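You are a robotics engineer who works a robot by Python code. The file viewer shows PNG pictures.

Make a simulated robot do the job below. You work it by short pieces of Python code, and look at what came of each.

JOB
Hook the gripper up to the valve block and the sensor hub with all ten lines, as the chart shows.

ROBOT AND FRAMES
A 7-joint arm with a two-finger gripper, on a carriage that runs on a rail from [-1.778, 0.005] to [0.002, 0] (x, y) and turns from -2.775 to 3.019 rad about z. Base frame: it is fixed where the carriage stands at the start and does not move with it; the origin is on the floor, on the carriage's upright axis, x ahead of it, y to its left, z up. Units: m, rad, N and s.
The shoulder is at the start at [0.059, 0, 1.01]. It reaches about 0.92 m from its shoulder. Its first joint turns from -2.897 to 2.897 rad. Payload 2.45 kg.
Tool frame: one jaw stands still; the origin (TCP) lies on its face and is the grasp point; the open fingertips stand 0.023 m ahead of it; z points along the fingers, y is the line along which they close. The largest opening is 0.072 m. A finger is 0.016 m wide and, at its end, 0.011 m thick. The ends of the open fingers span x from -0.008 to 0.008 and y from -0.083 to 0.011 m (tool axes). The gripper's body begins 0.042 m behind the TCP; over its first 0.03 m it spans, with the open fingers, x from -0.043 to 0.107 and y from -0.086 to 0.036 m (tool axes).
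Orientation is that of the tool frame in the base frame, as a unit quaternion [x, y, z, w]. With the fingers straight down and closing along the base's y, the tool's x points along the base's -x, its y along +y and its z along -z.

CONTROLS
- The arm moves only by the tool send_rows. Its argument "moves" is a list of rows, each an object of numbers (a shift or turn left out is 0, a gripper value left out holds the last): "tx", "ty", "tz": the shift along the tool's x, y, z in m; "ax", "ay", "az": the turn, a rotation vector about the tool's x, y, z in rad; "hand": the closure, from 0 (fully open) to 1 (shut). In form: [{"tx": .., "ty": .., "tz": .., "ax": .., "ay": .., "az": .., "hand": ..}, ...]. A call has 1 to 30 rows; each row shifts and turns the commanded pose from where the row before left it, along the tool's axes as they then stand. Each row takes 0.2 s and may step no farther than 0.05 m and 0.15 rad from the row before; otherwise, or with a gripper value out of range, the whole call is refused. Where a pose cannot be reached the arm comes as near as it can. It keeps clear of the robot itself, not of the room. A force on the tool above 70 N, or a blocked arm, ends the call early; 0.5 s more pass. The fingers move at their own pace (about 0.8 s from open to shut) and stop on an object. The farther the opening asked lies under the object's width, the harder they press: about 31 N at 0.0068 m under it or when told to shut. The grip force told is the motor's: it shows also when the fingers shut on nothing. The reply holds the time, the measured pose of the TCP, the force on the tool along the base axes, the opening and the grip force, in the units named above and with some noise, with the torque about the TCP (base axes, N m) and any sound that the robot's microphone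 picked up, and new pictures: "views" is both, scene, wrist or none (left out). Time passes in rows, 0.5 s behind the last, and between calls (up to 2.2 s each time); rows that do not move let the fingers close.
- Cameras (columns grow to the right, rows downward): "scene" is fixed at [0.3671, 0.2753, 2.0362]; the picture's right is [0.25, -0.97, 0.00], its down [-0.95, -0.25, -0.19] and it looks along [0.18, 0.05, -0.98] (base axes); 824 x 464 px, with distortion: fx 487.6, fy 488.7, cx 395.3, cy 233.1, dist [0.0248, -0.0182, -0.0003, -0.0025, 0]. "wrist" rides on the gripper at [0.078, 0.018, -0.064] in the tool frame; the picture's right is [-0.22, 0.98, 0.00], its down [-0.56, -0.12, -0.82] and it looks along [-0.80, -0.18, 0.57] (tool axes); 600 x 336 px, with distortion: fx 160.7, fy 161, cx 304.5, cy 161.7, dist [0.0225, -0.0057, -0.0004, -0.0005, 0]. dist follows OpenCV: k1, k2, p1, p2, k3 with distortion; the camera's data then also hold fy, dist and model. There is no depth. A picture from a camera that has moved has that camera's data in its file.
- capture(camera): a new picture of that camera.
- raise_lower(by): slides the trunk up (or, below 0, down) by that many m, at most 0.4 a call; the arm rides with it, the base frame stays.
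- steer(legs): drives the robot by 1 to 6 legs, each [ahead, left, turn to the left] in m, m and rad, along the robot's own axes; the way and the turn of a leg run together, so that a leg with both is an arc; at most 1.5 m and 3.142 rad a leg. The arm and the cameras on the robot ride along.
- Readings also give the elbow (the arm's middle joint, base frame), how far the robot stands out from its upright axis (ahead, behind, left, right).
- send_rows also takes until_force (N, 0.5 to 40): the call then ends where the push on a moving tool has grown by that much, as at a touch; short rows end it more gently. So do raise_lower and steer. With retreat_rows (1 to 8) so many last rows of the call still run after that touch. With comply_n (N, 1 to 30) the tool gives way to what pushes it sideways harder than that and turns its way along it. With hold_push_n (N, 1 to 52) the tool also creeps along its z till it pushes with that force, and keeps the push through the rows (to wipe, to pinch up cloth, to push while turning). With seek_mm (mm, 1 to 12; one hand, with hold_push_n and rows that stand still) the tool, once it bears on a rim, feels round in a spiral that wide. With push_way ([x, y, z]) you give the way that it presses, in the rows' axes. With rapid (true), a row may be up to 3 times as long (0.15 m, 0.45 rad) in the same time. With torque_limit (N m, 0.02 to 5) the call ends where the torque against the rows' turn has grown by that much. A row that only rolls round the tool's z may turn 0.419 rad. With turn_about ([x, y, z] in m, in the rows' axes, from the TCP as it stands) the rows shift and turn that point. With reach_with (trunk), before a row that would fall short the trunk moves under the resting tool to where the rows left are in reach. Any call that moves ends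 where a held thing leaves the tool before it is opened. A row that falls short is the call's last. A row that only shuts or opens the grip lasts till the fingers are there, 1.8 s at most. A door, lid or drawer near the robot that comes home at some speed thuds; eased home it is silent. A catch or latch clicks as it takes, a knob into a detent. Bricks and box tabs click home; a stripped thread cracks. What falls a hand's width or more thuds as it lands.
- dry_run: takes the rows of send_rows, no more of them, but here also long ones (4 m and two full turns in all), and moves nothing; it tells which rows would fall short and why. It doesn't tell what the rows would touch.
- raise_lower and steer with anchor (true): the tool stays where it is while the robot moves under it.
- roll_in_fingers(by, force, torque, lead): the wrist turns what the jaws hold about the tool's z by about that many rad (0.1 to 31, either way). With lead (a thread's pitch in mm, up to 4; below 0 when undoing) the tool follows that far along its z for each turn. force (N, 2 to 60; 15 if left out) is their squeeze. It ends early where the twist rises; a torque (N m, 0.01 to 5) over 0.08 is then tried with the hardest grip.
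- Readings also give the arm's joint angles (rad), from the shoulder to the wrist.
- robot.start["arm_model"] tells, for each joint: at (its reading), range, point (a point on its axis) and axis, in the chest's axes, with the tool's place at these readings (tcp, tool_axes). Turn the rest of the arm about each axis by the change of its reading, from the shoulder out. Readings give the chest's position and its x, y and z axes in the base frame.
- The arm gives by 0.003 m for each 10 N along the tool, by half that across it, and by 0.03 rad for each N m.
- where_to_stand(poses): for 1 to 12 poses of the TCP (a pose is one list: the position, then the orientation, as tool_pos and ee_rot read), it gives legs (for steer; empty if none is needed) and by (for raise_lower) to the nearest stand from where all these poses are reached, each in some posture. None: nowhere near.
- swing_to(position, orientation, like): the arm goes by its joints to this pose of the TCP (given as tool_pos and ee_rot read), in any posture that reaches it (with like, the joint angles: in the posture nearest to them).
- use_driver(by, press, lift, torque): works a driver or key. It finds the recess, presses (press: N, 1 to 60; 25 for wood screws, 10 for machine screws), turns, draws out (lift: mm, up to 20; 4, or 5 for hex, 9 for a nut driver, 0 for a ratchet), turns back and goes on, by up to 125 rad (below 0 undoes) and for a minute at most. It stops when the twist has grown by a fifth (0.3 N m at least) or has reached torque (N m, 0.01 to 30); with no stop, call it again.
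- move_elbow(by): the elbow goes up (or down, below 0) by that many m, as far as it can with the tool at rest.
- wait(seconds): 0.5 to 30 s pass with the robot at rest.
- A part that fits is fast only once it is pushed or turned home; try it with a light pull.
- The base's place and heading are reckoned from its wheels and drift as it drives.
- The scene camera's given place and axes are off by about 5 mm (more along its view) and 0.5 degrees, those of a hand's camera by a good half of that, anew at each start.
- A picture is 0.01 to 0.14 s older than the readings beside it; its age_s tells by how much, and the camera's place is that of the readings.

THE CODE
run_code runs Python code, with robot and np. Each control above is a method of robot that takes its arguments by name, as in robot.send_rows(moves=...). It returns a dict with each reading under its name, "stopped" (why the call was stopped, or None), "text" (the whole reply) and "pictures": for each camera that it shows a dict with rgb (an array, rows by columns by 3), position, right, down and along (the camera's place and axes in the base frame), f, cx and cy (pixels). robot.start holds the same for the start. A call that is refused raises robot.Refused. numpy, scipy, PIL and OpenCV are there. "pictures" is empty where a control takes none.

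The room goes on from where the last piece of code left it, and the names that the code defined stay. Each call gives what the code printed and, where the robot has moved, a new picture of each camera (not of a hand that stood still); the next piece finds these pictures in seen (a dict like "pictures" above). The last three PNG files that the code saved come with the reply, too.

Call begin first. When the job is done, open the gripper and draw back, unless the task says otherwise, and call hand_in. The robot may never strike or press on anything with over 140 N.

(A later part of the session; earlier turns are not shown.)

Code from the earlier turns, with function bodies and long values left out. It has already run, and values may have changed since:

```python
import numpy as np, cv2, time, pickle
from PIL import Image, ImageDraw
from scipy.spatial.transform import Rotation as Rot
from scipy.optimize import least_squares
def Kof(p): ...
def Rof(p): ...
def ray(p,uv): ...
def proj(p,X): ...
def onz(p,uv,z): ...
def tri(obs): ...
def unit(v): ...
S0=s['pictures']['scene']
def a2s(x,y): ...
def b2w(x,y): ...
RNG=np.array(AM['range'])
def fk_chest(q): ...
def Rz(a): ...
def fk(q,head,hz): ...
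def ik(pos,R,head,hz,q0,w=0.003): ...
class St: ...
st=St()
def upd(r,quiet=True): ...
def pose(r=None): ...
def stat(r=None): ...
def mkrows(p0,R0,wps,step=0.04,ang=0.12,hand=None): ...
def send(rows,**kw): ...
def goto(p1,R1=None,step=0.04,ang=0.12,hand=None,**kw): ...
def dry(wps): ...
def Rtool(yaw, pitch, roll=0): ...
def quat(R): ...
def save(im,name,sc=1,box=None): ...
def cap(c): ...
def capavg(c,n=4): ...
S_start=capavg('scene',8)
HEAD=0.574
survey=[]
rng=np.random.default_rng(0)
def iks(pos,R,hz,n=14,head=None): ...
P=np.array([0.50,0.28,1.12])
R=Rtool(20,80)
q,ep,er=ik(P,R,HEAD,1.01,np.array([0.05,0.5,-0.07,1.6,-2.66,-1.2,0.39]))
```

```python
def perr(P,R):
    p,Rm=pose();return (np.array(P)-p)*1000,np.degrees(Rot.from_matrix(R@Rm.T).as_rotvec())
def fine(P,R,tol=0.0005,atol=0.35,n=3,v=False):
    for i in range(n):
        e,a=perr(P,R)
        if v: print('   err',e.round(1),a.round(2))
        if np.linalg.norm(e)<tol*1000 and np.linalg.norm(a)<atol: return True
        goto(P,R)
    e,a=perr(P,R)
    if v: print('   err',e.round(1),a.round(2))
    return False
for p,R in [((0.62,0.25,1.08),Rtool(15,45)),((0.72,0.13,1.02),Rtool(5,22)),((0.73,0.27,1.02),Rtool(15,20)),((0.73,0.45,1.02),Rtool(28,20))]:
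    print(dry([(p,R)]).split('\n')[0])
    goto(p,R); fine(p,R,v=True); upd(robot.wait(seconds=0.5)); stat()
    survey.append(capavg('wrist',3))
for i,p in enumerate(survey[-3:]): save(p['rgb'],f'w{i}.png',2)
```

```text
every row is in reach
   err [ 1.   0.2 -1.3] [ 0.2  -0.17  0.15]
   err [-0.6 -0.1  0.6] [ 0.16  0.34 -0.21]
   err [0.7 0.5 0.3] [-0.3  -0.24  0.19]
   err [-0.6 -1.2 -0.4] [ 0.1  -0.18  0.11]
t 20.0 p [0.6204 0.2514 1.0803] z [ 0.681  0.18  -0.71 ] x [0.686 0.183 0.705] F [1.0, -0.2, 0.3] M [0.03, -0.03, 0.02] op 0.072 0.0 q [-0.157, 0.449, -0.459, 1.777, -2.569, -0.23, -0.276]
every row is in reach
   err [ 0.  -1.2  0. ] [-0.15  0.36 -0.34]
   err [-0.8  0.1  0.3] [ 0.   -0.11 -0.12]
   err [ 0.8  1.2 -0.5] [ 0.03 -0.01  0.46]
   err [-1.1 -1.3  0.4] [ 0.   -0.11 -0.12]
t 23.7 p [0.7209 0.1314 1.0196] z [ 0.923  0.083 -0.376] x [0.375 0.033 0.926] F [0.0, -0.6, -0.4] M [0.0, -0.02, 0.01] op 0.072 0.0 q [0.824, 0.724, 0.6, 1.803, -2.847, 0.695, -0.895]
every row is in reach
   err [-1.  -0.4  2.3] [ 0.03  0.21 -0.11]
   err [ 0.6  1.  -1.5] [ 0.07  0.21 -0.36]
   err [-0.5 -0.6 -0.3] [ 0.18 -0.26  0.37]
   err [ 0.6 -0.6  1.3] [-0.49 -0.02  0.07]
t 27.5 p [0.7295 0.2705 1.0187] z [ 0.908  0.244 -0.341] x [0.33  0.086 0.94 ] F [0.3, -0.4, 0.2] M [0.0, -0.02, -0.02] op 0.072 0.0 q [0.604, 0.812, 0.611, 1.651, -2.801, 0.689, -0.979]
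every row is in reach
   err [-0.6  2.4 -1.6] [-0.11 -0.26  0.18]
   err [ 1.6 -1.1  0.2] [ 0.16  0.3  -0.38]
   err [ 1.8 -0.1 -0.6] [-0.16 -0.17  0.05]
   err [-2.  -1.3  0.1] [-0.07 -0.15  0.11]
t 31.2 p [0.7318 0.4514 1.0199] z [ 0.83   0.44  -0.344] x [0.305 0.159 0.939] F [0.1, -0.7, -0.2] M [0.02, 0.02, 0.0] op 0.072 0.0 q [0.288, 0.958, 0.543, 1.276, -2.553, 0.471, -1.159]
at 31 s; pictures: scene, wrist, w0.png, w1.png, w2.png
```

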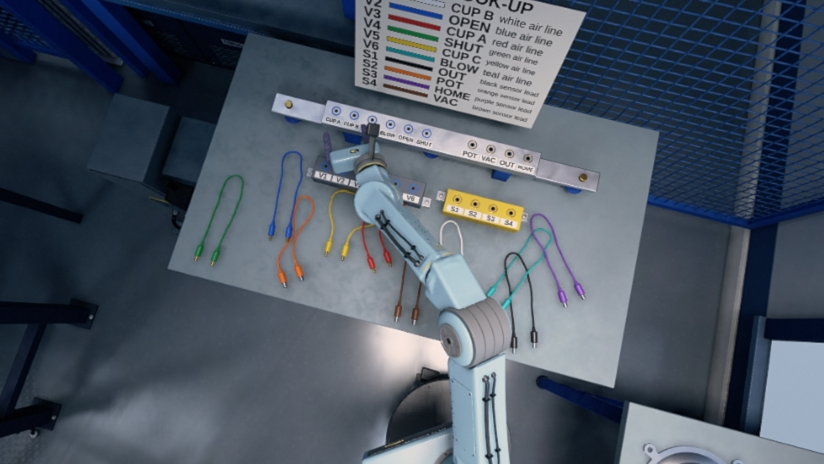

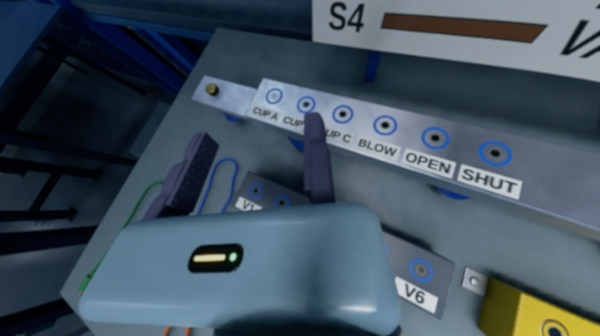

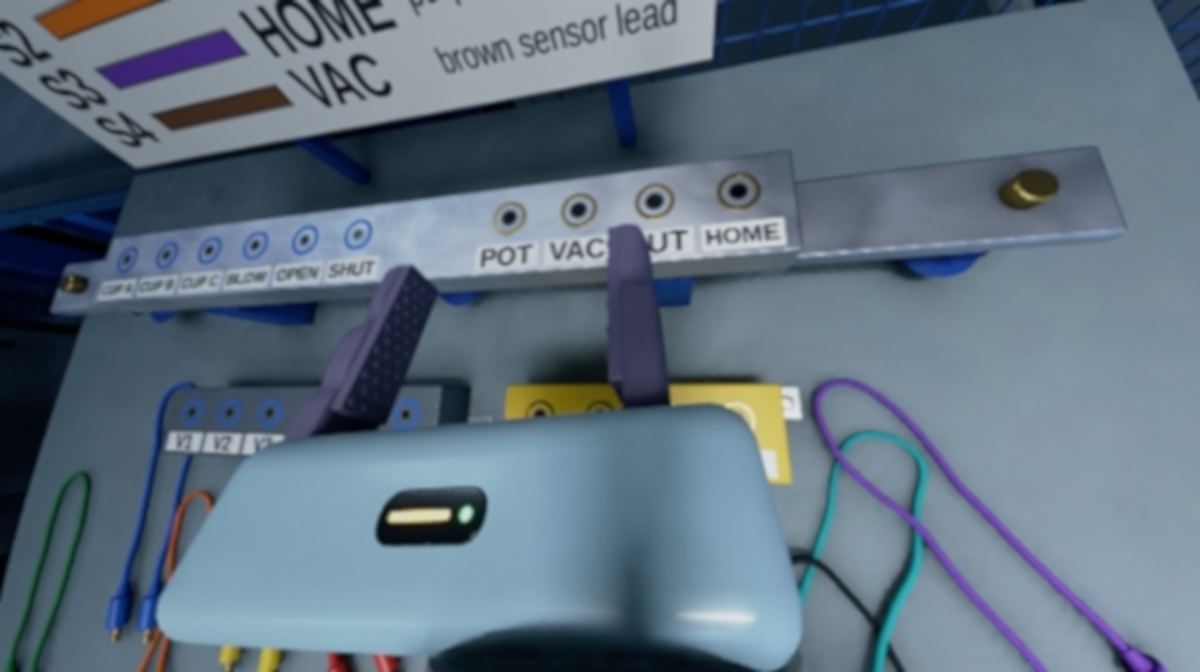

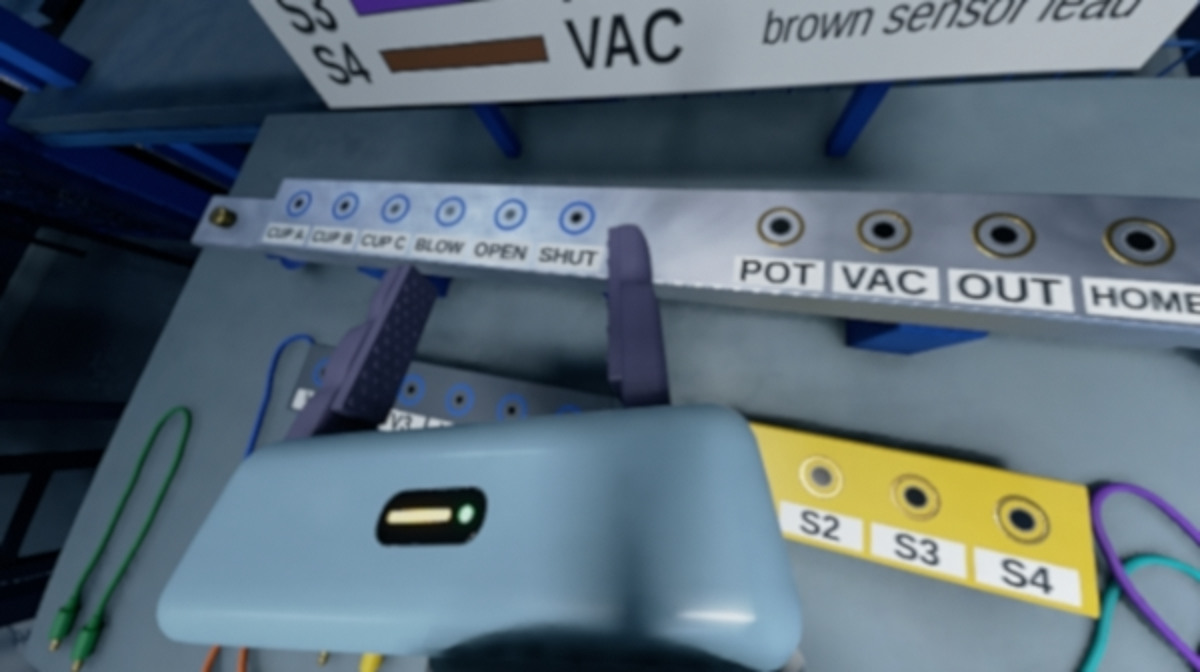

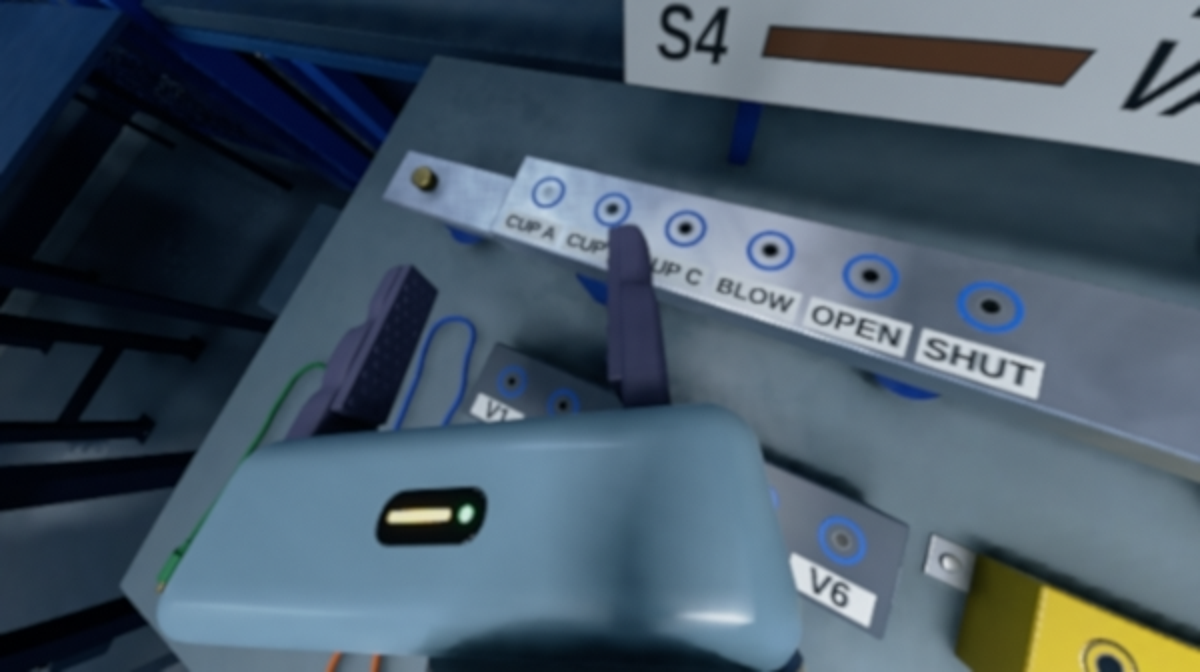

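```python
for p,R in [((0.62,0.47,0.98),Rtool(28,22)),((0.60,0.36,0.97),Rtool(5,20)),((0.61,0.22,0.98),Rtool(15,25)),((0.60,0.10,0.97),Rtool(0,20))]:
    print(dry([(p,R)]).split('\n')[0])
    goto(p,R); upd(robot.wait(seconds=0.5)); stat()
    survey.append(capavg('wrist',3))
pickle.dump(survey,open('survey.pkl','wb'))
names=['CUPA','CUPB','CUPC','BLOW','OPEN','SHUT','POT','VAC','OUT','HOME','V1','V2','V3','V4','V5','V6','S1','S2','S3','S4']
spx=[(559,332),(613,345),(667,359),(721,372),(775,386),(830,400),(967,434),(1022,447),(1077,461),(1133,474),(527,498),(579,511),(632,525),(684,538),(737,551),(790,565),(922,598),(975,611),(1028,625),(1082,638)]
spx={n:np.array(a2s(*u)) for n,u in zip(names,spx)}
def w2(x,y): return ((x+.5)/2-.5,(y+.5)/2-.5)
print(tri([(survey[4],w2(738,190)),(survey[5],w2(1139,241))]))
print(tri([(survey[4],w2(358,234)),(survey[5],w2(577,217)),(survey[6],w2(990,306))]))
print(tri([(survey[4],w2(127,259)),(survey[5],w2(299,203)),(survey[6],w2(548,191))]))
print(tri([(survey[4],w2(191,412)),(survey[6],w2(511,381))]))
print(tri([(survey[4],w2(406,414)),(survey[6],w2(842,540))]))
Image.fromarray(np.vstack([np.hstack([survey[7]['rgb'],survey[8]['rgb']]),np.hstack([survey[9]['rgb'],survey[10]['rgb']])])).save('a.png')
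```

```text
every row is in reach
t 33.0 p [0.6218 0.47   0.9813] z [ 0.821  0.435 -0.371] x [0.327 0.174 0.929] F [0.2, 0.2, -0.7] M [0.01, 0.02, 0.02] op 0.072 0.0 q [0.255, 0.876, 0.604, 1.649, -2.747, 0.81, -1.054]
every row is in reach
t 34.7 p [0.5989 0.3605 0.9689] z [ 0.936  0.086 -0.34 ] x [0.338 0.035 0.94 ] F [0.4, 0.0, -0.4] M [0.0, 0.02, -0.02] op 0.072 0.0 q [0.239, 0.773, 0.494, 1.901, -2.667, 1.215, -0.993]
would fall short: row 1 (row 1: joint 5 at its end (1 is at the shoulder); short by 0.048 m and 0.07 rad; another posture of the arm reaches the last pose; with reach_with the robot looks for a place from which the rows are in reach)
  >> out of reach, approached as far as the arm can: row 3 (row 3: joint 5 at its end (1 is at the shoulder); short by 0.013 m and 0.017 rad)
t 36.5 p [0.6091 0.2665 0.976 ] z [ 0.899  0.18  -0.398] x [0.39  0.082 0.917] F [-0.4, 0.6, -0.4] M [-0.01, 0.01, 0.0] op 0.072 0.1 q [0.682, 0.766, 0.791, 2.066, -2.857, 1.117, -1.068]
would fall short: row 1 (row 1: joint 5 at its end (1 is at the shoulder); short by 0.163 m and 0.209 rad; another posture of the arm reaches the last pose; with reach_with the robot looks for a place from which the rows are in reach)
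  >> out of reach, approached as far as the arm can: row 1 (row 1: joint 5 at its end (1 is at the shoulder); short by 0.028 m and 0.035 rad)
t 37.7 p [0.6086 0.2618 0.9771] z [ 0.899  0.18  -0.398] x [0.39  0.082 0.917] F [0.7, -1.0, 0.2] M [0.01, -0.01, 0.0] op 0.072 0.0 q [0.693, 0.761, 0.791, 2.073, -2.862, 1.11, -1.063]
(array([0.7991, 0.0772, 0.9564]), [array([-0. ,  0.3]), array([ 0.2, -0.3])])
(array([0.7997, 0.3178, 0.9546]), [array([ 0.4, -0.1]), array([-0.4, -0.2]), array([0.2, 0.4])])
(array([0.7989, 0.5364, 0.9553]), [array([0.3, 0.1]), array([-0.3, -0.5]), array([-0. ,  0.4])])
(array([0.6797, 0.5367, 0.8962]), [array([ 0.1, -0.2]), array([-0.2,  0.2])])
(array([0.6803, 0.3176, 0.895 ]), [array([ 0. , -0.2]), array([-0.1,  0.2])])
at 38 s; pictures: scene, wrist, a.png
```

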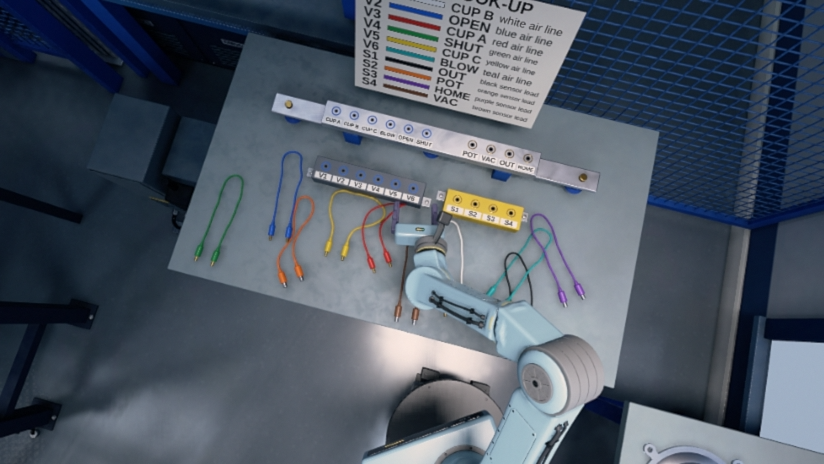

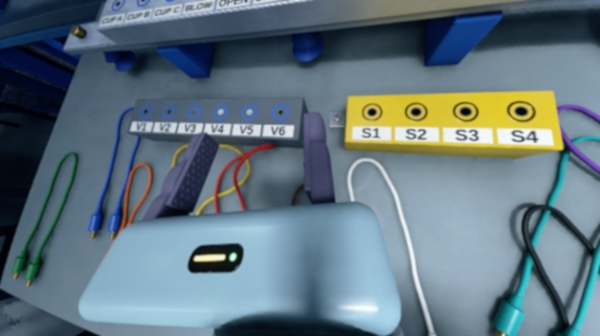

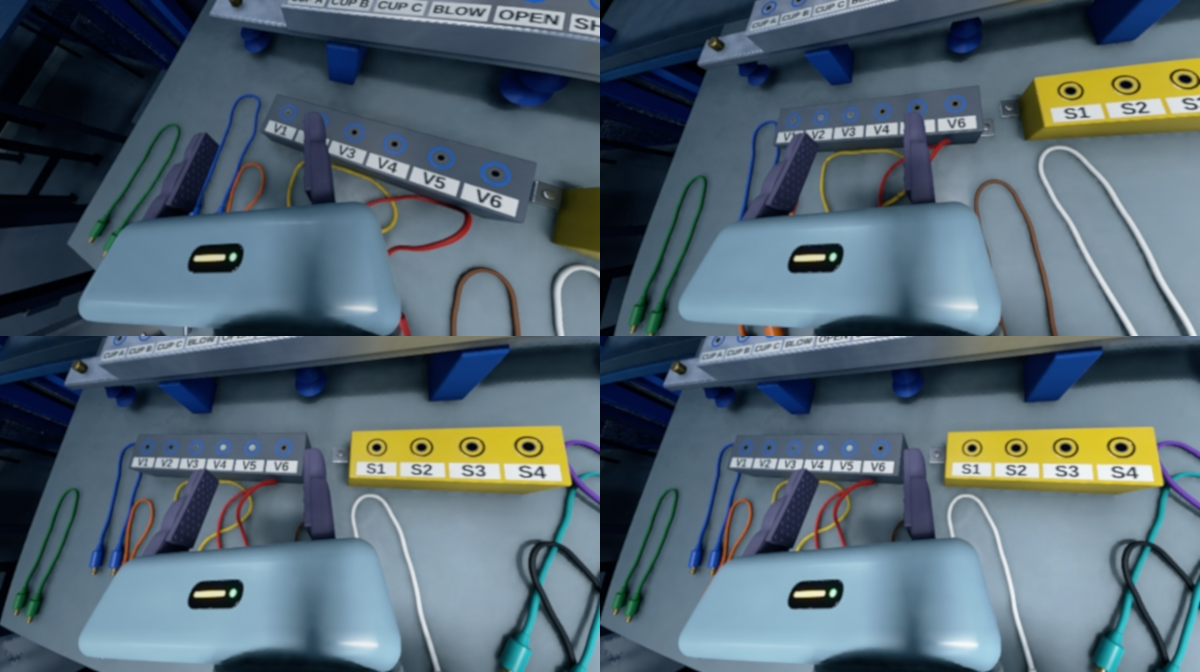

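```python
lib = r'''
def ortho(p,c,half,res,z=None):
    # top view: up=+x, right=-y
    hx,hy=(half,half) if np.isscalar(half) else half
    nx=int(round(hx/res));ny=int(round(hy/res))
    I,J=np.meshgrid(np.arange(-nx,nx+1),np.arange(-ny,ny+1),indexing='ij')
    X=np.stack([c[0]-I*res,c[1]-J*res,np.full(I.shape,c[2] if z is None else z)],-1)
    uv=proj(p,X.reshape(-1,3)).reshape(I.shape+(2,)).astype(np.float32)
    return cv2.remap(p['rgb'],uv[...,0],uv[...,1],cv2.INTER_CUBIC),uv
GM=np.zeros((336,600),np.uint8)
cv2.fillPoly(GM,[np.array([(72,336),(75,300),(122,220),(143,213),(185,140),(203,128),(222,143),(195,205),(301,200),(301,110),(325,110),(337,198),(375,200),(405,300),(405,336)])],1)
def findsock(p,X,wrist=True,rmax=0.0125,srch=0.005):
    res=0.0004
    im,uv=ortho(p,X,rmax+srch+0.002,res)
    n=im.shape[0]//2
    I,J=np.meshgrid(np.arange(-n,n+1),np.arange(-n,n+1),indexing='ij')
    core=(I*I+J*J)*res*res<(rmax+0.001)**2
    H,W=p['rgb'].shape[:2]
    u=uv[core]
    if u[:,0].min()<1 or u[:,1].min()<1 or u[:,0].max()>W-2 or u[:,1].max()>H-2: return None
    if wrist and GM[u[:,1].astype(int),u[:,0].astype(int)].any(): return None
    im=im.astype(np.float32)
    rr=np.arange(0.001,rmax,0.0005)/res;aa=np.linspace(0,2*np.pi,48,endpoint=False)
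    from scipy.ndimage import map_coordinates
    def cost(c):
        ii=n+c[0]+rr[:,None]*np.cos(aa);jj=n+c[1]+rr[:,None]*np.sin(aa)
        v=np.stack([map_coordinates(im[...,k],[ii,jj],order=1) for k in range(3)],-1)
        d=v-np.roll(v,24,1)
        return (d**2).mean()/(2*v.reshape(-1,3).var(0).mean())
    g=np.arange(-srch,srch+1e-6,0.001)/res
    c0=min(((a,b) for a in g for b in g),key=cost)
    from scipy.optimize import minimize
    r=minimize(cost,c0,method='Nelder-Mead',options=dict(xatol=.02,initial_simplex=np.array(c0)+np.array([[0,0],[1,0],[0,1.]])))
    Y=np.array([X[0]-r.x[0]*res,X[1]-r.x[1]*res,X[2]])
    return proj(p,Y),r.fun,Y
'''
open('lib2.py','w').write(lib); exec(lib)
SK={}
for i in range(6): SK[names[i]]=np.array([0.7995,0.5372-0.044*i,0.955]); SK[names[10+i]]=np.array([0.680,0.5372-0.044*i,0.895])
for i in range(4): SK[names[6+i]]=np.array([0.7995,0.209-0.044*i,0.955]); SK[names[16+i]]=np.array([0.680,0.209-0.044*i,0.893])
obs=[]
for k,p in enumerate(survey):
    row=[]
    for n in names:
        d=SK[n]-p['position']
        if -d[2]/np.linalg.norm(d)<0.42 or np.linalg.norm(d)>0.45: continue
        o=findsock(p,SK[n],srch=0.006)
        if o is None: continue
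        row.append(f"{n}:{o[1]:.2f}({(o[2]-SK[n])[0]*1e3:.1f},{(o[2]-SK[n])[1]*1e3:.1f})")
        if o[1]<0.3: obs.append((k,n,o[0]))
    print(k,' '.join(row))
```

```text
0 VAC:0.17(-5.0,0.0) V3:0.60(-4.2,-8.4) V4:0.58(-4.3,-8.4) V5:0.60(-4.9,-8.4) V6:0.59(-6.0,-8.4) S1:0.70(4.1,0.5) S2:0.73(4.0,0.2)
1 V1:0.50(-2.0,-8.4) V2:0.48(-2.6,-8.4) V3:0.49(-3.2,-8.4) V4:0.55(-2.9,-7.1) V5:0.64(-4.1,6.8) V6:0.71(-1.8,-4.7) S1:0.01(-6.6,-0.1) S2:0.01(-6.1,-0.2) S3:0.01(-5.9,-0.2) S4:0.01(-5.5,-0.5)
2 V1:0.60(-5.0,-8.4) V2:0.59(-4.4,-6.4) V4:0.59(-8.4,-7.4) V5:0.59(-5.1,8.4) V6:0.56(-3.9,8.4) S1:0.02(-7.8,1.0) S2:0.02(-7.6,1.2) S3:0.02(-7.5,1.3) S4:0.02(-7.4,1.5)
3 V1:0.01(-1.4,1.8) V2:0.01(-1.3,1.7) V3:0.01(-1.1,1.8) V4:0.00(-1.0,1.9) V5:0.01(-0.8,2.0) V6:0.00(-0.6,2.1) S1:0.02(0.0,0.5) S2:0.03(0.1,0.3) S3:0.02(0.3,0.3) S4:0.02(0.4,0.2)
4 BLOW:0.02(-0.1,1.1) OPEN:0.05(-0.1,1.1) SHUT:0.05(-0.0,1.1) POT:0.02(0.3,-0.5) VAC:0.01(0.3,-0.4) HOME:0.04(0.5,-0.2) V2:0.01(-0.4,1.2) V3:0.02(-0.2,1.2)
5 CUPA:0.03(-1.2,-0.7) CUPB:0.04(-1.1,-0.2) CUPC:0.03(-0.9,-0.1) BLOW:0.08(-0.6,0.0) OPEN:0.01(-0.6,0.1) SHUT:0.02(-0.5,0.3) POT:0.02(-0.1,-1.3) VAC:0.02(-0.0,-1.3) OUT:0.05(0.2,-1.4) HOME:0.08(0.4,-1.5) S2:0.10(-0.4,-2.4) S3:0.02(-0.5,-2.9) S4:0.02(-0.4,-3.4)
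6 CUPA:0.08(-0.3,-0.4) CUPC:0.01(-0.1,0.3) BLOW:0.01(0.0,0.6) OPEN:0.05(0.1,0.8) SHUT:0.01(0.1,1.1) V1:0.10(0.1,-0.2) V6:0.04(0.5,0.6)
7 V1:0.08(-2.3,1.0) V3:0.01(-1.7,1.6) V4:0.01(-1.5,1.8) V5:0.00(-1.3,2.0) V6:0.00(-1.1,2.0)
8 V1:0.09(-1.0,1.9) V2:0.05(-1.0,1.9) V3:0.13(-0.6,1.9) V4:0.01(-0.3,1.9) V6:0.00(0.1,2.1) S1:0.01(1.9,-1.5) S2:0.01(2.2,-2.1)
9 V1:0.01(-1.8,-1.4) V2:0.01(-1.7,-0.9) V3:0.14(-1.8,-0.4) V4:0.01(-1.2,0.2) V5:0.02(-1.2,0.7) V6:0.00(-1.3,0.9) S1:0.01(0.1,-0.2) S2:0.01(0.2,-0.3) S3:0.01(0.3,-0.5) S4:0.01(0.4,-0.7)
10 V1:0.01(-2.4,1.2) V2:0.01(-2.3,1.1) V3:0.09(-2.5,1.3) V4:0.01(-1.6,1.5) V5:0.01(-1.6,1.6) V6:0.00(-1.7,1.6) S1:0.01(-0.3,0.2) S2:0.01(-0.2,0.0) S3:0.01(-0.1,-0.1) S4:0.01(0.0,-0.2)
at 38 s; pictures: none, as the robot has not moved
```

```python
obs=[]
for k,p in enumerate(survey):
    for n in names:
        X=SK[n]+(np.array([-0.006,0,0]) if k<3 else 0)
        d=X-p['position']
        if -d[2]/np.linalg.norm(d)<0.36 or np.linalg.norm(d)>0.42: continue
        o=findsock(p,X,srch=0.004)
        if o is not None and o[1]<0.2: obs.append((k,n,o[0]))
print(len(obs),np.bincount([o[0] for o in obs]))
# nominal camera in tool frame
cs=[(p['tR'].T@(p['position']-p['tp']),p['tR'].T@Rof(p)) for p in survey]
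C0=np.mean([c[0] for c in cs],0);RC0=Rot.from_matrix([c[1] for c in cs]).mean().as_matrix()
print(C0,np.std([c[0] for c in cs],0));print(RC0.T)
def mkcam(p,pos,R):
    o=dict(p);o['position']=pos;o['right'],o['down'],o['along']=R.T;return o
def wc(p,ext,d=np.zeros(6)):
    R=Rof(p);tR=R@RC0.T;tp=p['position']-tR@C0
    tR=Rot.from_rotvec(d[3:]).as_matrix()@tR;tp=tp+d[:3]
    return mkcam(p,tp+tR@(C0+ext[:3]),tR@Rot.from_rotvec(ext[3:]).as_matrix()@RC0)
def socks(g):
    o={}
    for nm,base,m,gi in [(names[:6],0,6,0),(names[6:10],0,4,1),(names[10:16],0,6,2),(names[16:],0,4,3)]:
        for i,n in enumerate(nm):
            a=g[12];o[n]=g[3*gi:3*gi+3]+g[13]*i*np.array([np.sin(a),-np.cos(a),0])
    return o
g0=np.r_[SK['CUPA'],SK['POT'],SK['V1'],SK['S1'],0,0.044]
nv=len(survey)
def res(x):
    sk=socks(x[:14]);ext=x[14:20];D=x[20:].reshape(nv,6)
    cams=[wc(p,ext,D[k]) for k,p in enumerate(survey)]
    r=[(proj(cams[k],sk[n])-uv)/0.2 for k,n,uv in obs]
    return np.r_[np.concatenate(r),ext[:3]/0.003,ext[3:]/0.005,(D/np.array([.0007]*3+[.004]*3)).ravel()]
sol=least_squares(res,np.r_[g0,np.zeros(6+6*nv)],x_scale=1e-3,loss='soft_l1')
x=sol.x;cov=np.linalg.inv(sol.jac.T@sol.jac);sd=np.sqrt(np.diag(cov))
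print(x[:14],sd[:14]*1e3);print('ext',x[14:20]*1e3,sd[14:20]*1e3);print((x[20:].reshape(nv,6)*1e3).round(1));print(np.std(sol.fun[:2*len(obs)])*0.2)
```

```text
97 [ 6 13  8 10  8 13  7  5  7 10 10]
[ 0.0784  0.0173 -0.064 ] [0.0009 0.0007 0.0006]
[[-0.2179  0.976  -0.0003]
 [-0.5601 -0.1253 -0.8189]
 [-0.7993 -0.1782  0.574 ]]
[ 0.7986  0.5389  0.9499  0.7979  0.2085  0.9502  0.6788  0.5392  0.8898  0.6781  0.209   0.8901 -0.0017  0.044 ] [1.5346 0.9395 1.902  1.497  0.5312 1.9404 1.3965 0.8352 2.017  1.3342 0.4051 2.0307 2.3012 0.1156]
ext [-4.8512 -1.0417  0.2229 -4.9593  3.0433  1.5044] [1.2795 0.3488 1.7689 1.9674 2.4247 1.8424]
[[ 1.8 -0.2 -0.1  1.3  2.9  0.4]
 [-0.3 -0.  -0.5  1.8 -0.3 -1.5]
 [ 0.2  0.1  0.1 -0.4 -1.3 -1.2]
 [ 0.5  0.1 -0.4 -0.6 -1.9 -1.2]
 [-1.2 -0.6  0.  -0.8  1.9  1.1]
 [-0.3  0.6 -0.2  0.6  0.3  0.8]
 [-0.4  1.   0.5 -0.1  0.5  1.5]
 [ 1.1  0.2  0.1  1.6 -2.2 -0.6]
 [-0.4 -0.3 -0.5  0.2  2.2 -1.5]
 [-0.3 -0.2  0.9  0.5 -0.4  1.1]
 [ 0.3 -0.3  0.3 -2.3 -1.4 -0.8]]
0.20421934264276845
at 38 s; pictures: none, as the robot has not moved
```

```python
def fit(mode):
    base=[]
    for p in survey:
        R=Rof(p);tRc=R@RC0.T;tpc=p['position']-tRc@C0
        pf,Rf,_=fk(np.array(p['q']),HEAD,1.0106)
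        tp,tR={'cam':(tpc,tRc),'tool':(p['tp'],p['tR']),'fk':(pf,Rf),'avg':((tpc+p['tp'])/2,Rot.from_matrix([tRc,p['tR']]).mean().as_matrix())}[mode]
        base.append(mkcam(p,tp+tR@C0,tR@RC0))
    def res(x):
        sk=socks(x[:14]);ext=x[14:20];D=x[20:].reshape(nv,6)
        cams=[wc(p,ext,D[k]) for k,p in enumerate(base)]
        r=[(proj(cams[k],sk[n])-uv)/0.2 for k,n,uv in obs]
        return np.r_[np.concatenate(r),ext[:3]/0.003,ext[3:]/0.005,(D/np.array([.0007]*3+[.003]*3)).ravel()]
    sol=least_squares(res,x,x_scale=1e-3,loss='soft_l1');y=sol.x
    print(mode,round(sol.cost,1),y[:14],'ext',(y[14:20]*1e3).round(1),'sd',(y[20:].reshape(nv,6).std(0)*1e3).round(2));return y
ys={m:fit(m) for m in ['cam','tool','fk','avg']}
for p in survey:
    R=Rof(p);tRc=R@RC0.T;tpc=p['position']-tRc@C0;pf,Rf,_=fk(np.array(p['q']),HEAD,1.0106)
    print(((tpc-p['tp'])*1e3).round(1),((pf-p['tp'])*1e3).round(1),(Rot.from_matrix(tRc@p['tR'].T).as_rotvec()*1e3).round(1),(Rot.from_matrix(Rf@p['tR'].T).as_rotvec()*1e3).round(1))
p=survey[5];sc=6
I=Image.fromarray(p['rgb'][100:230,140:350]).resize((210*sc,130*sc),Image.BICUBIC);D=ImageDraw.Draw(I)
for ext,col in [(np.zeros(6),'red'),(x[14:20],'lime')]:
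    c=mkcam(p,C0+ext[:3],Rot.from_rotvec(ext[3:]).as_matrix()@RC0)
    for y0,y1 in [(0,.011),(-.072,-.083)]:
        for pts in ([(.008,y0,-.02),(.008,y0,.023),(.008,y1,.023),(.008,y1,-.02)],[(.008,y0,.023),(-.008,y0,.023),(-.008,y0,-.02)]):
            u=(proj(c,np.array(pts))-[140,100]+.5)*sc;D.line([tuple(a) for a in u],fill=col)
I.save('a.png')
```

```text
cam 38.4 [ 0.7985  0.5389  0.9501  0.7978  0.2085  0.9504  0.6787  0.5392  0.89    0.678   0.209   0.8902 -0.0017  0.044 ] ext [-4.7 -1.   0.1 -5.   2.9  1.6] sd [0.74 0.45 0.43 1.06 1.   1.06]
tool 32.8 [ 0.7986  0.5386  0.9497  0.7977  0.2079  0.9498  0.6788  0.539   0.8894  0.678   0.2084  0.8895 -0.0024  0.0441] ext [-5.1 -0.9  0.1 -5.6  3.5  1.9] sd [0.35 0.2  0.44 0.88 1.3  1.25]
fk 34.9 [ 0.7979  0.5371  0.9518  0.7972  0.2073  0.9519  0.6783  0.5375  0.8918  0.6776  0.2078  0.892  -0.0019  0.044 ] ext [-4.4 -1.  -1.2 -3.8  2.8  1. ] sd [0.34 0.3  0.46 1.15 1.49 0.81]
avg 32.4 [ 0.7985  0.5387  0.9499  0.7978  0.2082  0.9501  0.6787  0.5391  0.8897  0.678   0.2087  0.8899 -0.0019  0.0441] ext [-4.9 -1.   0.1 -5.1  3.1  1.7] sd [0.42 0.27 0.3  0.68 0.87 0.85]
[-0.9  1.5 -0.3] [-0.1  0.5  0.9] [ 0.3 -0.4 -1.4] [ 0.4 -2.3 -0. ]
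[0.9 0.5 0.7] [ 0.8 -0.9  0.1] [-3.5  1.6  0.7] [ 0.4  1.9 -0.9]
[0.1 0.7 0.3] [ 1.4 -0.7  0.5] [ 1.  -1.1  0.7] [ 0.7 -0.4 -0.3]
[-0.3  0.2  0.1] [ 1.4 -1.3 -0.6] [ 0.5  0.9 -0.4] [-2.5  1.5 -2.1]
[1.9 0.6 0.4] [ 1.5 -1.7  0.7] [ 0.8 -1.6 -0.8] [-0.2 -0.8 -1.9]
[ 0.4 -0.2  0.9] [ 0.5 -0.2  0.8] [-1.5 -0.4 -2.4] [ 0.8  1.5 -2.3]
[ 0.2 -0.9 -0.5] [ 0.5 -1.   0.6] [-0.4 -0.7  0.2] [ 1.   1.3 -0. ]
[-1.5  0.1 -1.2] [ 0.3 -0.6 -0.4] [-1.4  1.2  3. ] [1.7 0.8 0.8]
[0.6 0.6 1.4] [ 0.8 -1.   1.8] [0.5 0.7 2.4] [ 2.3 -1.4 -0.8]
[-0.4  0.7 -0.6] [-0.  -0.2  1.9] [-1.4 -0.3 -3. ] [ 0.5 -2.1 -2.8]
[-0.3  0.9 -0.2] [ 0.4 -0.2  1.3] [ 1.3 -0.4 -1.6] [-1.2 -1.3 -2.2]
at 38 s; pictures: a.png
```

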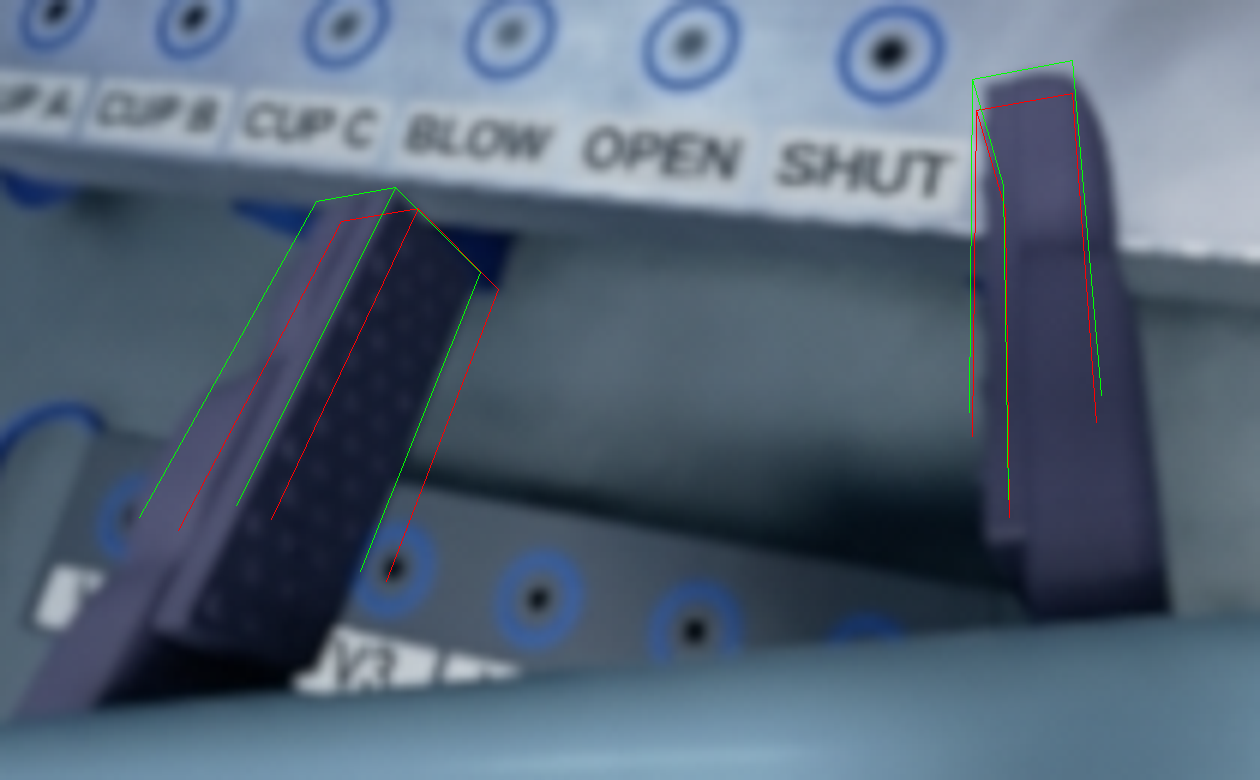

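```python
y=ys['avg'];EXT=y[14:20].copy();SK=socks(y[:14])
for n in SK: SK[n][2]=0.950 if SK[n][0]>0.75 else 0.890
CW=C0+EXT[:3];RCW=Rot.from_rotvec(EXT[3:]).as_matrix()@RC0
so=[]
for n in names:
    X=onz(S_start,spx[n],SK[n][2]);o=findsock(S_start,X,wrist=False,srch=0.003);so.append((n,o[0]))
def scam(p,e): return mkcam(p,S0['position']+e[:3],Rot.from_rotvec(e[3:]).as_matrix()@Rof(S0))
def res(e):
    c=scam(S_start,e)
    return np.r_[np.concatenate([(proj(c,SK[n])-uv)/0.15 for n,uv in so]),e[:3]/np.array([.005,.005,.008]),e[3:]/0.009]
sol=least_squares(res,np.zeros(6),x_scale=1e-3);SEXT=sol.x;print(SEXT*1e3,np.std(sol.fun[:40])*.15)
lib = r'''
def capw(n=2):
    p=capavg('wrist',n)
    tRc=Rof(p)@RC0.T;tpc=p['position']-tRc@C0
    tp=(tpc+p['tp'])/2;tR=Rot.from_matrix([tRc,p['tR']]).mean().as_matrix()
    o=mkcam(p,tp+tR@CW,tR@RCW);o['tp']=tp;o['tR']=tR;return o
def caps(n=2): return scam(capavg('scene',n),SEXT)
def toolcam(p): return mkcam(p,CW,RCW)
def hz(): return st.last['chest position'][2]
def qnow(): return np.array(st.last['joint angles'],float)
def qcost(q):
    return np.r_[3*max(0,abs(q[4])-2.45),3*max(0,abs(q[6])-2.5),3*max(0,abs(q[5])-2.3),0.55*q[2],2*max(0,0.3-abs(q[5]))*0.5,2*max(0,q[3]-2.2)]
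def planq(pos,R,q0=None,h=None,stay=0.05):
    q0=qnow() if q0 is None else np.array(q0,float);h=hz() if h is None else h
    def f(q,w):
        p,Rr,_=fk(q,HEAD,h)
        return np.r_[(p-pos)*100,Rot.from_matrix(Rr@R.T).as_rotvec()*15,w*qcost(q),w*stay*(q-q0)]
    b=(RNG[:,0]+.02,RNG[:,1]-.02)
    r=least_squares(f,np.clip(q0,b[0]+.01,b[1]-.01),bounds=b,args=(0.3,),max_nfev=80)
    q,ep,er=ik(np.array(pos),R,HEAD,h,r.x)
    return q,float(np.linalg.norm(qcost(q))),ep+er*0.1
def bestq(pos,R,h=None):
    az=HEAD-np.arctan2(pos[1],pos[0]);out=[]
    for q0 in ([az,.9,0,1.4,-2.5,-1.3,.4],[az+.4,.9,.6,1.5,-2.5,.7,-1.],[az+.3,.9,.5,1.5,-2.,.2,-1.2],[az-.3,.9,-.5,1.5,-2.,-.5,-.6]):
        q,c,e=planq(np.array(pos),R,q0,h)
        if e<0.001: out.append((c,q))
    out.sort(key=lambda a:a[0])
    return out[0] if out else (99,None)
def qpath(q1,n=20):
    q0=qnow();return [fk(q0+(q1-q0)*t,HEAD,hz()) for t in np.linspace(0,1,n)]
BOX=np.array([[x,y,z] for x in(-.043,.107) for y in(-.086,.036) for z in(-.042,-.072)]+[[x,y,.023] for x in(-.008,.008) for y in(-.03,.011)])
def floorz(X):
    X=np.atleast_2d(X);f=np.full(len(X),0.85)
    f[(X[:,0]>0.63)&(X[:,0]<0.71)&(X[:,1]>0.03)&(X[:,1]<0.58)]=0.93
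    f[(X[:,0]>0.755)&(X[:,1]>-0.1)&(X[:,1]<0.72)]=0.99
    f[(X[:,0]>0.85+np.maximum(0,X[:,2]-0.97)*0.33)&(X[:,1]>0.06)&(X[:,1]<0.53)]=1.3
    return f
def clear(p,R):
    X=BOX@R.T+p;return (X[:,2]-floorz(X)).min()
def swing(pos,R,q=None,minclr=0.01,maxdev=0.08):
    pos=np.array(pos,float)
    if q is None: c,q=bestq(pos,R)
    assert q is not None,'no posture'
    P=qpath(q);a=P[0][0];b=P[-1][0]
    dev=max(np.linalg.norm(p-(a+(b-a)*np.clip((p-a)@(b-a)/max(1e-9,(b-a)@(b-a)),0,1))) for p,_,_ in P)
    cl=min(clear(p,Rr) for p,Rr,_ in P)
    assert cl>minclr and dev<maxdev,('swing path',cl,dev,q)
    r=upd(robot.swing_to(position=pos.tolist(),orientation=quat(R),like=[float(v) for v in q]))
    st.cmd=(pos,R) if not r.get('stopped') else None
    return r
st.cmd=None
def cur():
    p,R=pose()
    if st.cmd is not None:
        if np.linalg.norm(st.cmd[0]-p)<0.004+0.0004*np.linalg.norm(st.last['wrist_force']) and Rot.from_matrix(st.cmd[1]@R.T).magnitude()<0.03: return st.cmd
        print('  (resync',((st.cmd[0]-p)*1e3).round(1),')')
    return p,R
def path(wps,step=0.03,ang=0.1,hand=None,check=True,**kw):
    p0,R0=cur();w=[];Rl=R0
    for a in wps:
        if isinstance(a,tuple) and len(a)==2: Rl=a[1];w.append((np.array(a[0],float),Rl))
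        else: w.append((np.array(a,float),Rl))
    if check:
        t=robot.dry_run(moves=mkrows(p0,R0,w,10,10))['text']
        assert t.startswith('every row'),t
    r=send(mkrows(p0,R0,w,step,ang,hand),**kw)
    st.cmd=w[-1] if not(r.get('stopped') or 'out of reach' in r['text']) else None
    return r
def go(p,R=None,**kw): return path([(p,R if R is not None else cur()[1])],**kw)
def rel(d,**kw): p,R=cur();return go(p+np.array(d),R,**kw)
def grip(w,n=1):
    return upd(robot.send_rows(moves=[dict(hand=float(np.clip(1-w/0.072,0,1)))]*n))
def grid(p,c,half,res,step=0.01,name=None,marks=[]):
    im,_=ortho(p,c,half,res);I=Image.fromarray(im);D=ImageDraw.Draw(I);H,W=im.shape[:2]
    f=lambda X:((c[1]-X[1])/res+W//2,(c[0]-X[0])/res+H//2)
    hx,hy=(half,half) if np.isscalar(half) else half
    for x in np.arange(np.ceil((c[0]-hx)/step),np.floor((c[0]+hx)/step)+1)*step:
        v=f((x,0))[1];D.line([(0,v),(8,v)],fill='yellow');D.text((10,v-5),f'{x:.2f}',fill='yellow')
        for y in np.arange(np.ceil((c[1]-hy)/step),np.floor((c[1]+hy)/step)+1)*step:
            u=f((0,y))[0];D.point([(u,v),(u+1,v),(u,v+1),(u-1,v),(u,v-1)],fill='yellow')
    for y in np.arange(np.ceil((c[1]-hy)/step),np.floor((c[1]+hy)/step)+1)*step:
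        u=f((0,y))[0];D.line([(u,0),(u,8)],fill='yellow');D.text((u-10,10),f'{y:.2f}',fill='yellow')
    for m in marks:
        m=np.atleast_2d(m)
        if len(m)==1: u,v=f(m[0]);D.ellipse([u-2,v-2,u+2,v+2],outline='red')
        else: D.line([f(a) for a in m],fill='red')
    if name:I.save(name)
    return np.array(I)
'''
open('lib3.py','w').write(lib); exec(lib)
Sc=scam(S_start,SEXT)
grid(Sc,(0.56,0.29,0.857),(0.23,0.52),0.0007,0.05,'a.png')
for n in ['HOME','POT','SHUT','CUPC','CUPA','S4','S1','V6','V1']:
    for yaw in [-15,0,15,30]:
        R=Rtool(yaw,20);c,q=bestq(SK[n]+[0,0,0.02]-R[:,2]*0.016,R);print(n,yaw,round(c,2),None if q is None else q.round(2))
```

```text
[-6.2434 -1.0208 -1.885   2.4256  9.661   1.7825] 0.04619422434348224
HOME -15 0.32 [ 0.43  0.84  0.02  1.56 -2.56  0.7  -0.71]
HOME 0 0.26 [ 0.2   0.88 -0.47  1.61  0.01 -0.6  -2.51]
HOME 15 0.07 [ 0.5   0.83 -0.13  1.59 -0.37 -0.68 -2.5 ]
HOME 30 0.0 [ 0.66  0.87  0.01  1.5  -0.84 -0.78 -2.25]
POT -15 0.0 [ 0.2   0.91  0.    1.39 -2.2   0.77 -1.  ]
POT 0 0.63 [ 0.42  0.88  0.24  1.5  -2.66  0.69 -0.83]
POT 15 0.19 [ 0.14  0.88 -0.34  1.53 -0.14 -0.58 -2.51]
POT 30 0.01 [ 0.42  0.88 -0.02  1.48 -0.59 -0.64 -2.42]
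SHUT -15 0.0 [ 0.04  1.03  0.    1.13 -1.92  0.86 -1.3 ]
SHUT 0 0.0 [ 0.11  0.96  0.    1.29 -2.28  0.61 -0.94]
SHUT 15 0.28 [-0.1   0.99 -0.5   1.37 -0.01 -0.41 -2.51]
SHUT 30 0.05 [ 0.2   0.93 -0.1   1.36 -0.42 -0.5  -2.5 ]
CUPC -15 99 None
CUPC 0 0.0 [-0.07  1.17 -0.    0.82 -1.73  0.69 -1.52]
CUPC 15 0.0 [-0.    1.09  0.01  1.   -2.13  0.38 -1.08]
CUPC 30 0.13 [-0.03  1.08 -0.22  1.05 -0.35 -0.26 -2.5 ]
CUPA -15 99 None
CUPA 0 99 None
CUPA 15 0.0 [-0.1   1.36  0.    0.4  -1.26  0.5  -2.03]
CUPA 30 0.16 [ 0.01  1.26  0.17  0.62 -1.45  0.17 -1.9 ]
S4 -15 99 None
S4 0 99 None
S4 15 0.16 [ 0.37  0.79 -0.28  2.05 -0.06 -1.15 -2.51]
S4 30 0.06 [ 0.6   0.8  -0.1   1.98 -0.44 -1.15 -2.5 ]
S1 -15 0.14 [-0.02  0.85 -0.18  1.86 -2.48  0.96 -0.53]
S1 0 99 None
S1 15 99 None
S1 30 0.13 [ 0.23  0.82 -0.23  1.96 -0.17 -1.09 -2.51]
V6 -15 0.0 [-0.07  0.92  0.    1.63 -2.24  1.07 -0.88]
V6 0 0.47 [-0.14  0.88 -0.2   1.76 -2.6   0.85 -0.46]
V6 15 0.31 [-0.3   0.93 -0.56  1.83  0.32 -0.81 -2.52]
V6 30 0.18 [-0.05  0.87 -0.33  1.84 -0.01 -0.95 -2.51]
V1 -15 0.0 [-0.32  1.31  0.    0.68 -1.74  1.25 -1.61]
V1 0 0.0 [-0.28  1.16  0.    1.04 -1.94  0.93 -1.27]
V1 15 0.0 [-0.22  1.08  0.    1.23 -2.3   0.69 -0.92]
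V1 30 0.32 [-0.46  1.12 -0.58  1.32  0.16 -0.45 -2.51]
at 38 s; pictures: a.png
```

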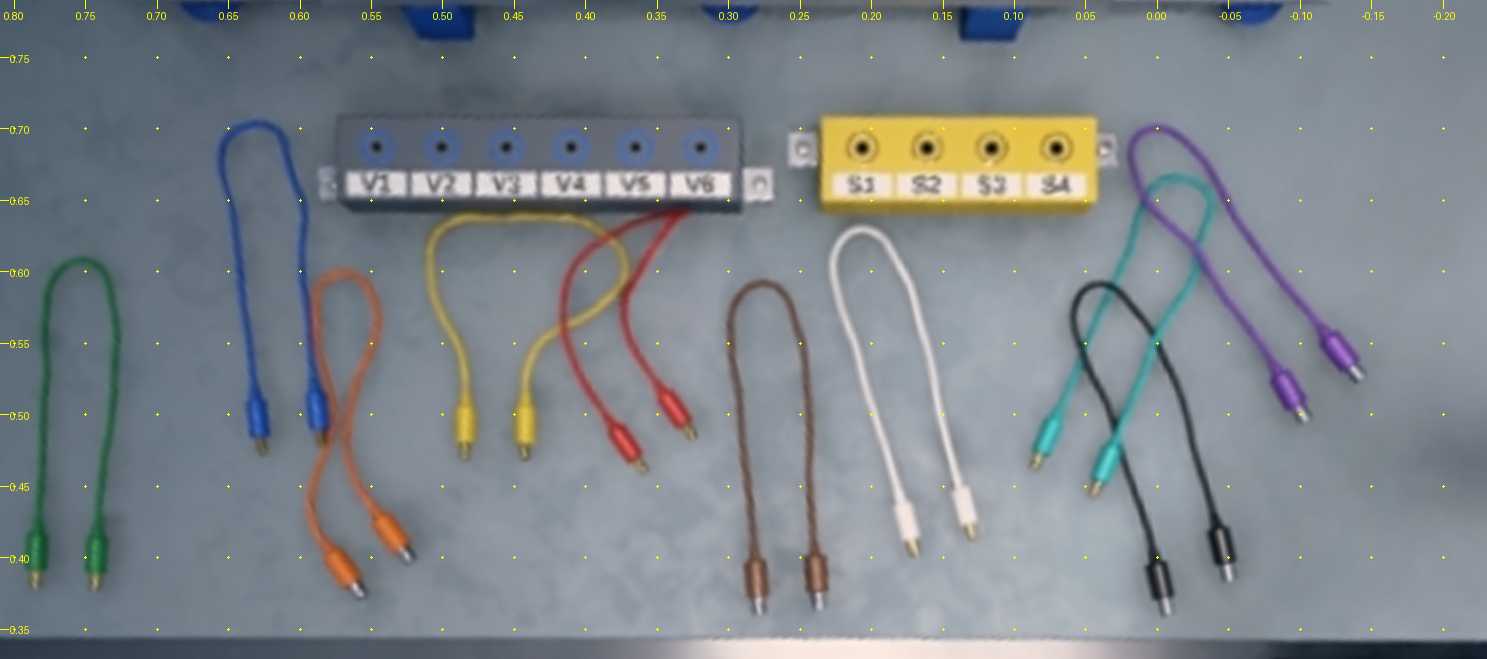

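```python
def bestq(pos,R,h=None,allq=False):
    az=HEAD-np.arctan2(pos[1],pos[0]);out=[]
    for q0 in ([az,.9,0,1.4,-2.5,-1.3,.4],[az+.4,.9,.6,1.5,-2.5,.7,-1.],[az+.3,.9,.5,1.5,-2.,.2,-1.2],[az-.3,.9,-.5,1.5,-2.,-.5,-.6],[az,.85,-.3,1.8,0,-1,-2.5],[az,.9,0,1.4,-.4,1.4,-2.5]):
        q,c,e=planq(np.array(pos),R,q0,h)
        if e<0.001 and not any(np.abs(q-o[1]).max()<0.3 for o in out): out.append((c,q))
    out.sort(key=lambda a:a[0])
    if allq: return out
    return out[0] if out else (99,None)
rel([0,0,0.08]);stat()
P=np.array([0.53,-0.10,1.0]);R=Rtool(35,60)
for c,q in bestq(P,R,allq=True):
    Pp=qpath(q);print(round(c,2),q.round(2),min(clear(p,Rr) for p,Rr,_ in Pp),[p.round(2) for p,_,_ in Pp[::5]])
for c,q in bestq(np.array([0.53,-0.11,0.875]),Rtool(35,110),allq=True): print(round(c,2),q.round(2))
for yaw in (10,20,30):
  for c,q in bestq(SK['S3']+[0,0,0.02],Rtool(yaw,20),allq=True): print(yaw,round(c,2),q.round(2))
```

```text
t 38.7 p [0.604  0.2614 1.0582] z [ 0.899  0.178 -0.401] x [0.392 0.083 0.916] F [1.3, -0.2, -0.5] M [0.02, -0.01, -0.03] op 0.072 0.1 q [0.764, 0.597, 0.881, 2.033, -2.62, 0.929, -1.143]
0.0 [ 1.    0.41  0.    1.98 -2.14 -0.73 -1.49] 0.04257549197024635 [array([0.61, 0.26, 1.06]), array([0.63, 0.17, 1.01]), array([0.61, 0.06, 0.99]), array([ 0.58, -0.03,  0.99])]
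0.42 [ 0.29  0.91 -0.75  1.7  -2.47 -1.12 -0.87]
10 0.21 [ 0.17  0.84 -0.37  2.    0.14 -1.06 -2.51]
20 0.15 [ 0.32  0.83 -0.26  1.98 -0.09 -1.11 -2.51]
30 0.08 [ 0.46  0.83 -0.14  1.94 -0.34 -1.12 -2.51]
30 1.4 [ 1.39  1.8   1.67  1.94 -2.8   0.89 -2.51]
at 39 s; pictures: scene, wrist
```

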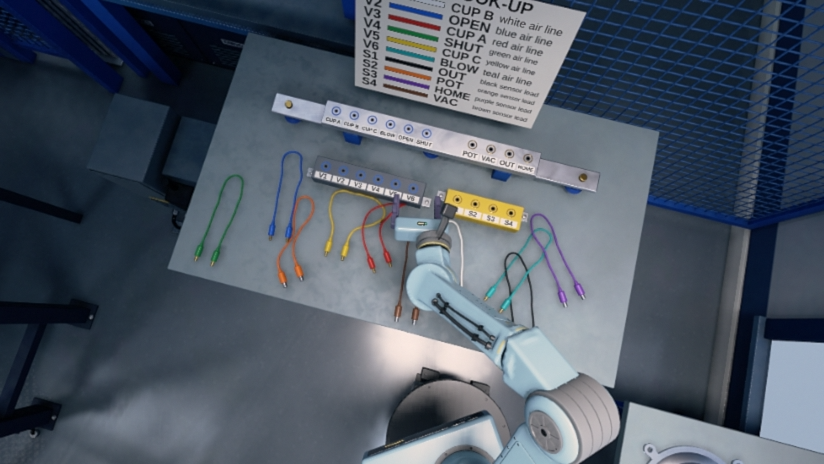

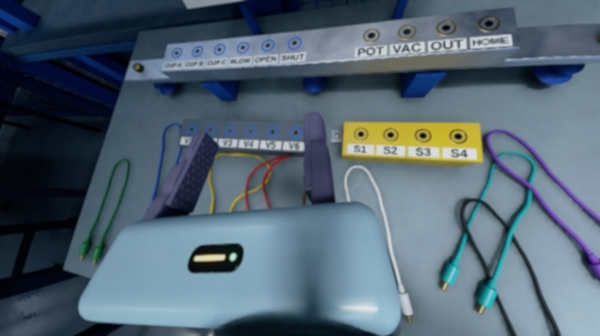

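```python
swing(P,R);stat()
go((0.51,-0.125,0.92),Rtool(35,55));stat()
w1=capw(3)
go((0.50,-0.15,0.895),Rtool(35,45));stat()
w2_=capw(3)
a=grid(w1,(0.52,-0.11,0.858),0.05,0.00016,0.01);b=grid(w2_,(0.52,-0.11,0.858),0.05,0.00016,0.01)
Image.fromarray(np.hstack([a,b])).save('a.png')
```

```text
t 42.2 p [ 0.5295 -0.0998  0.9995] z [ 0.415  0.283 -0.865] x [0.708 0.497 0.502] F [0.1, 0.3, 0.5] M [-0.05, 0.01, 0.01] op 0.072 0.1 q [1.002, 0.407, 0.002, 1.983, -2.133, -0.731, -1.496]
t 43.3 p [ 0.5102 -0.1246  0.9205] z [ 0.473  0.326 -0.818] x [0.671 0.469 0.575] F [0.8, 0.5, -0.3] M [-0.03, -0.05, -0.04] op 0.072 0.1 q [1.213, 0.555, 0.145, 2.094, -1.812, -0.595, -2.04]
t 44.1 p [ 0.4997 -0.1505  0.8966] z [ 0.581  0.403 -0.707] x [0.577 0.409 0.707] F [-0.3, -0.3, 0.1] M [-0.02, 0.01, 0.01] op 0.072 0.1 q [1.41, 0.66, 0.253, 2.117, -1.541, -0.691, -2.396]
at 44 s; pictures: scene, wrist, a.png
```

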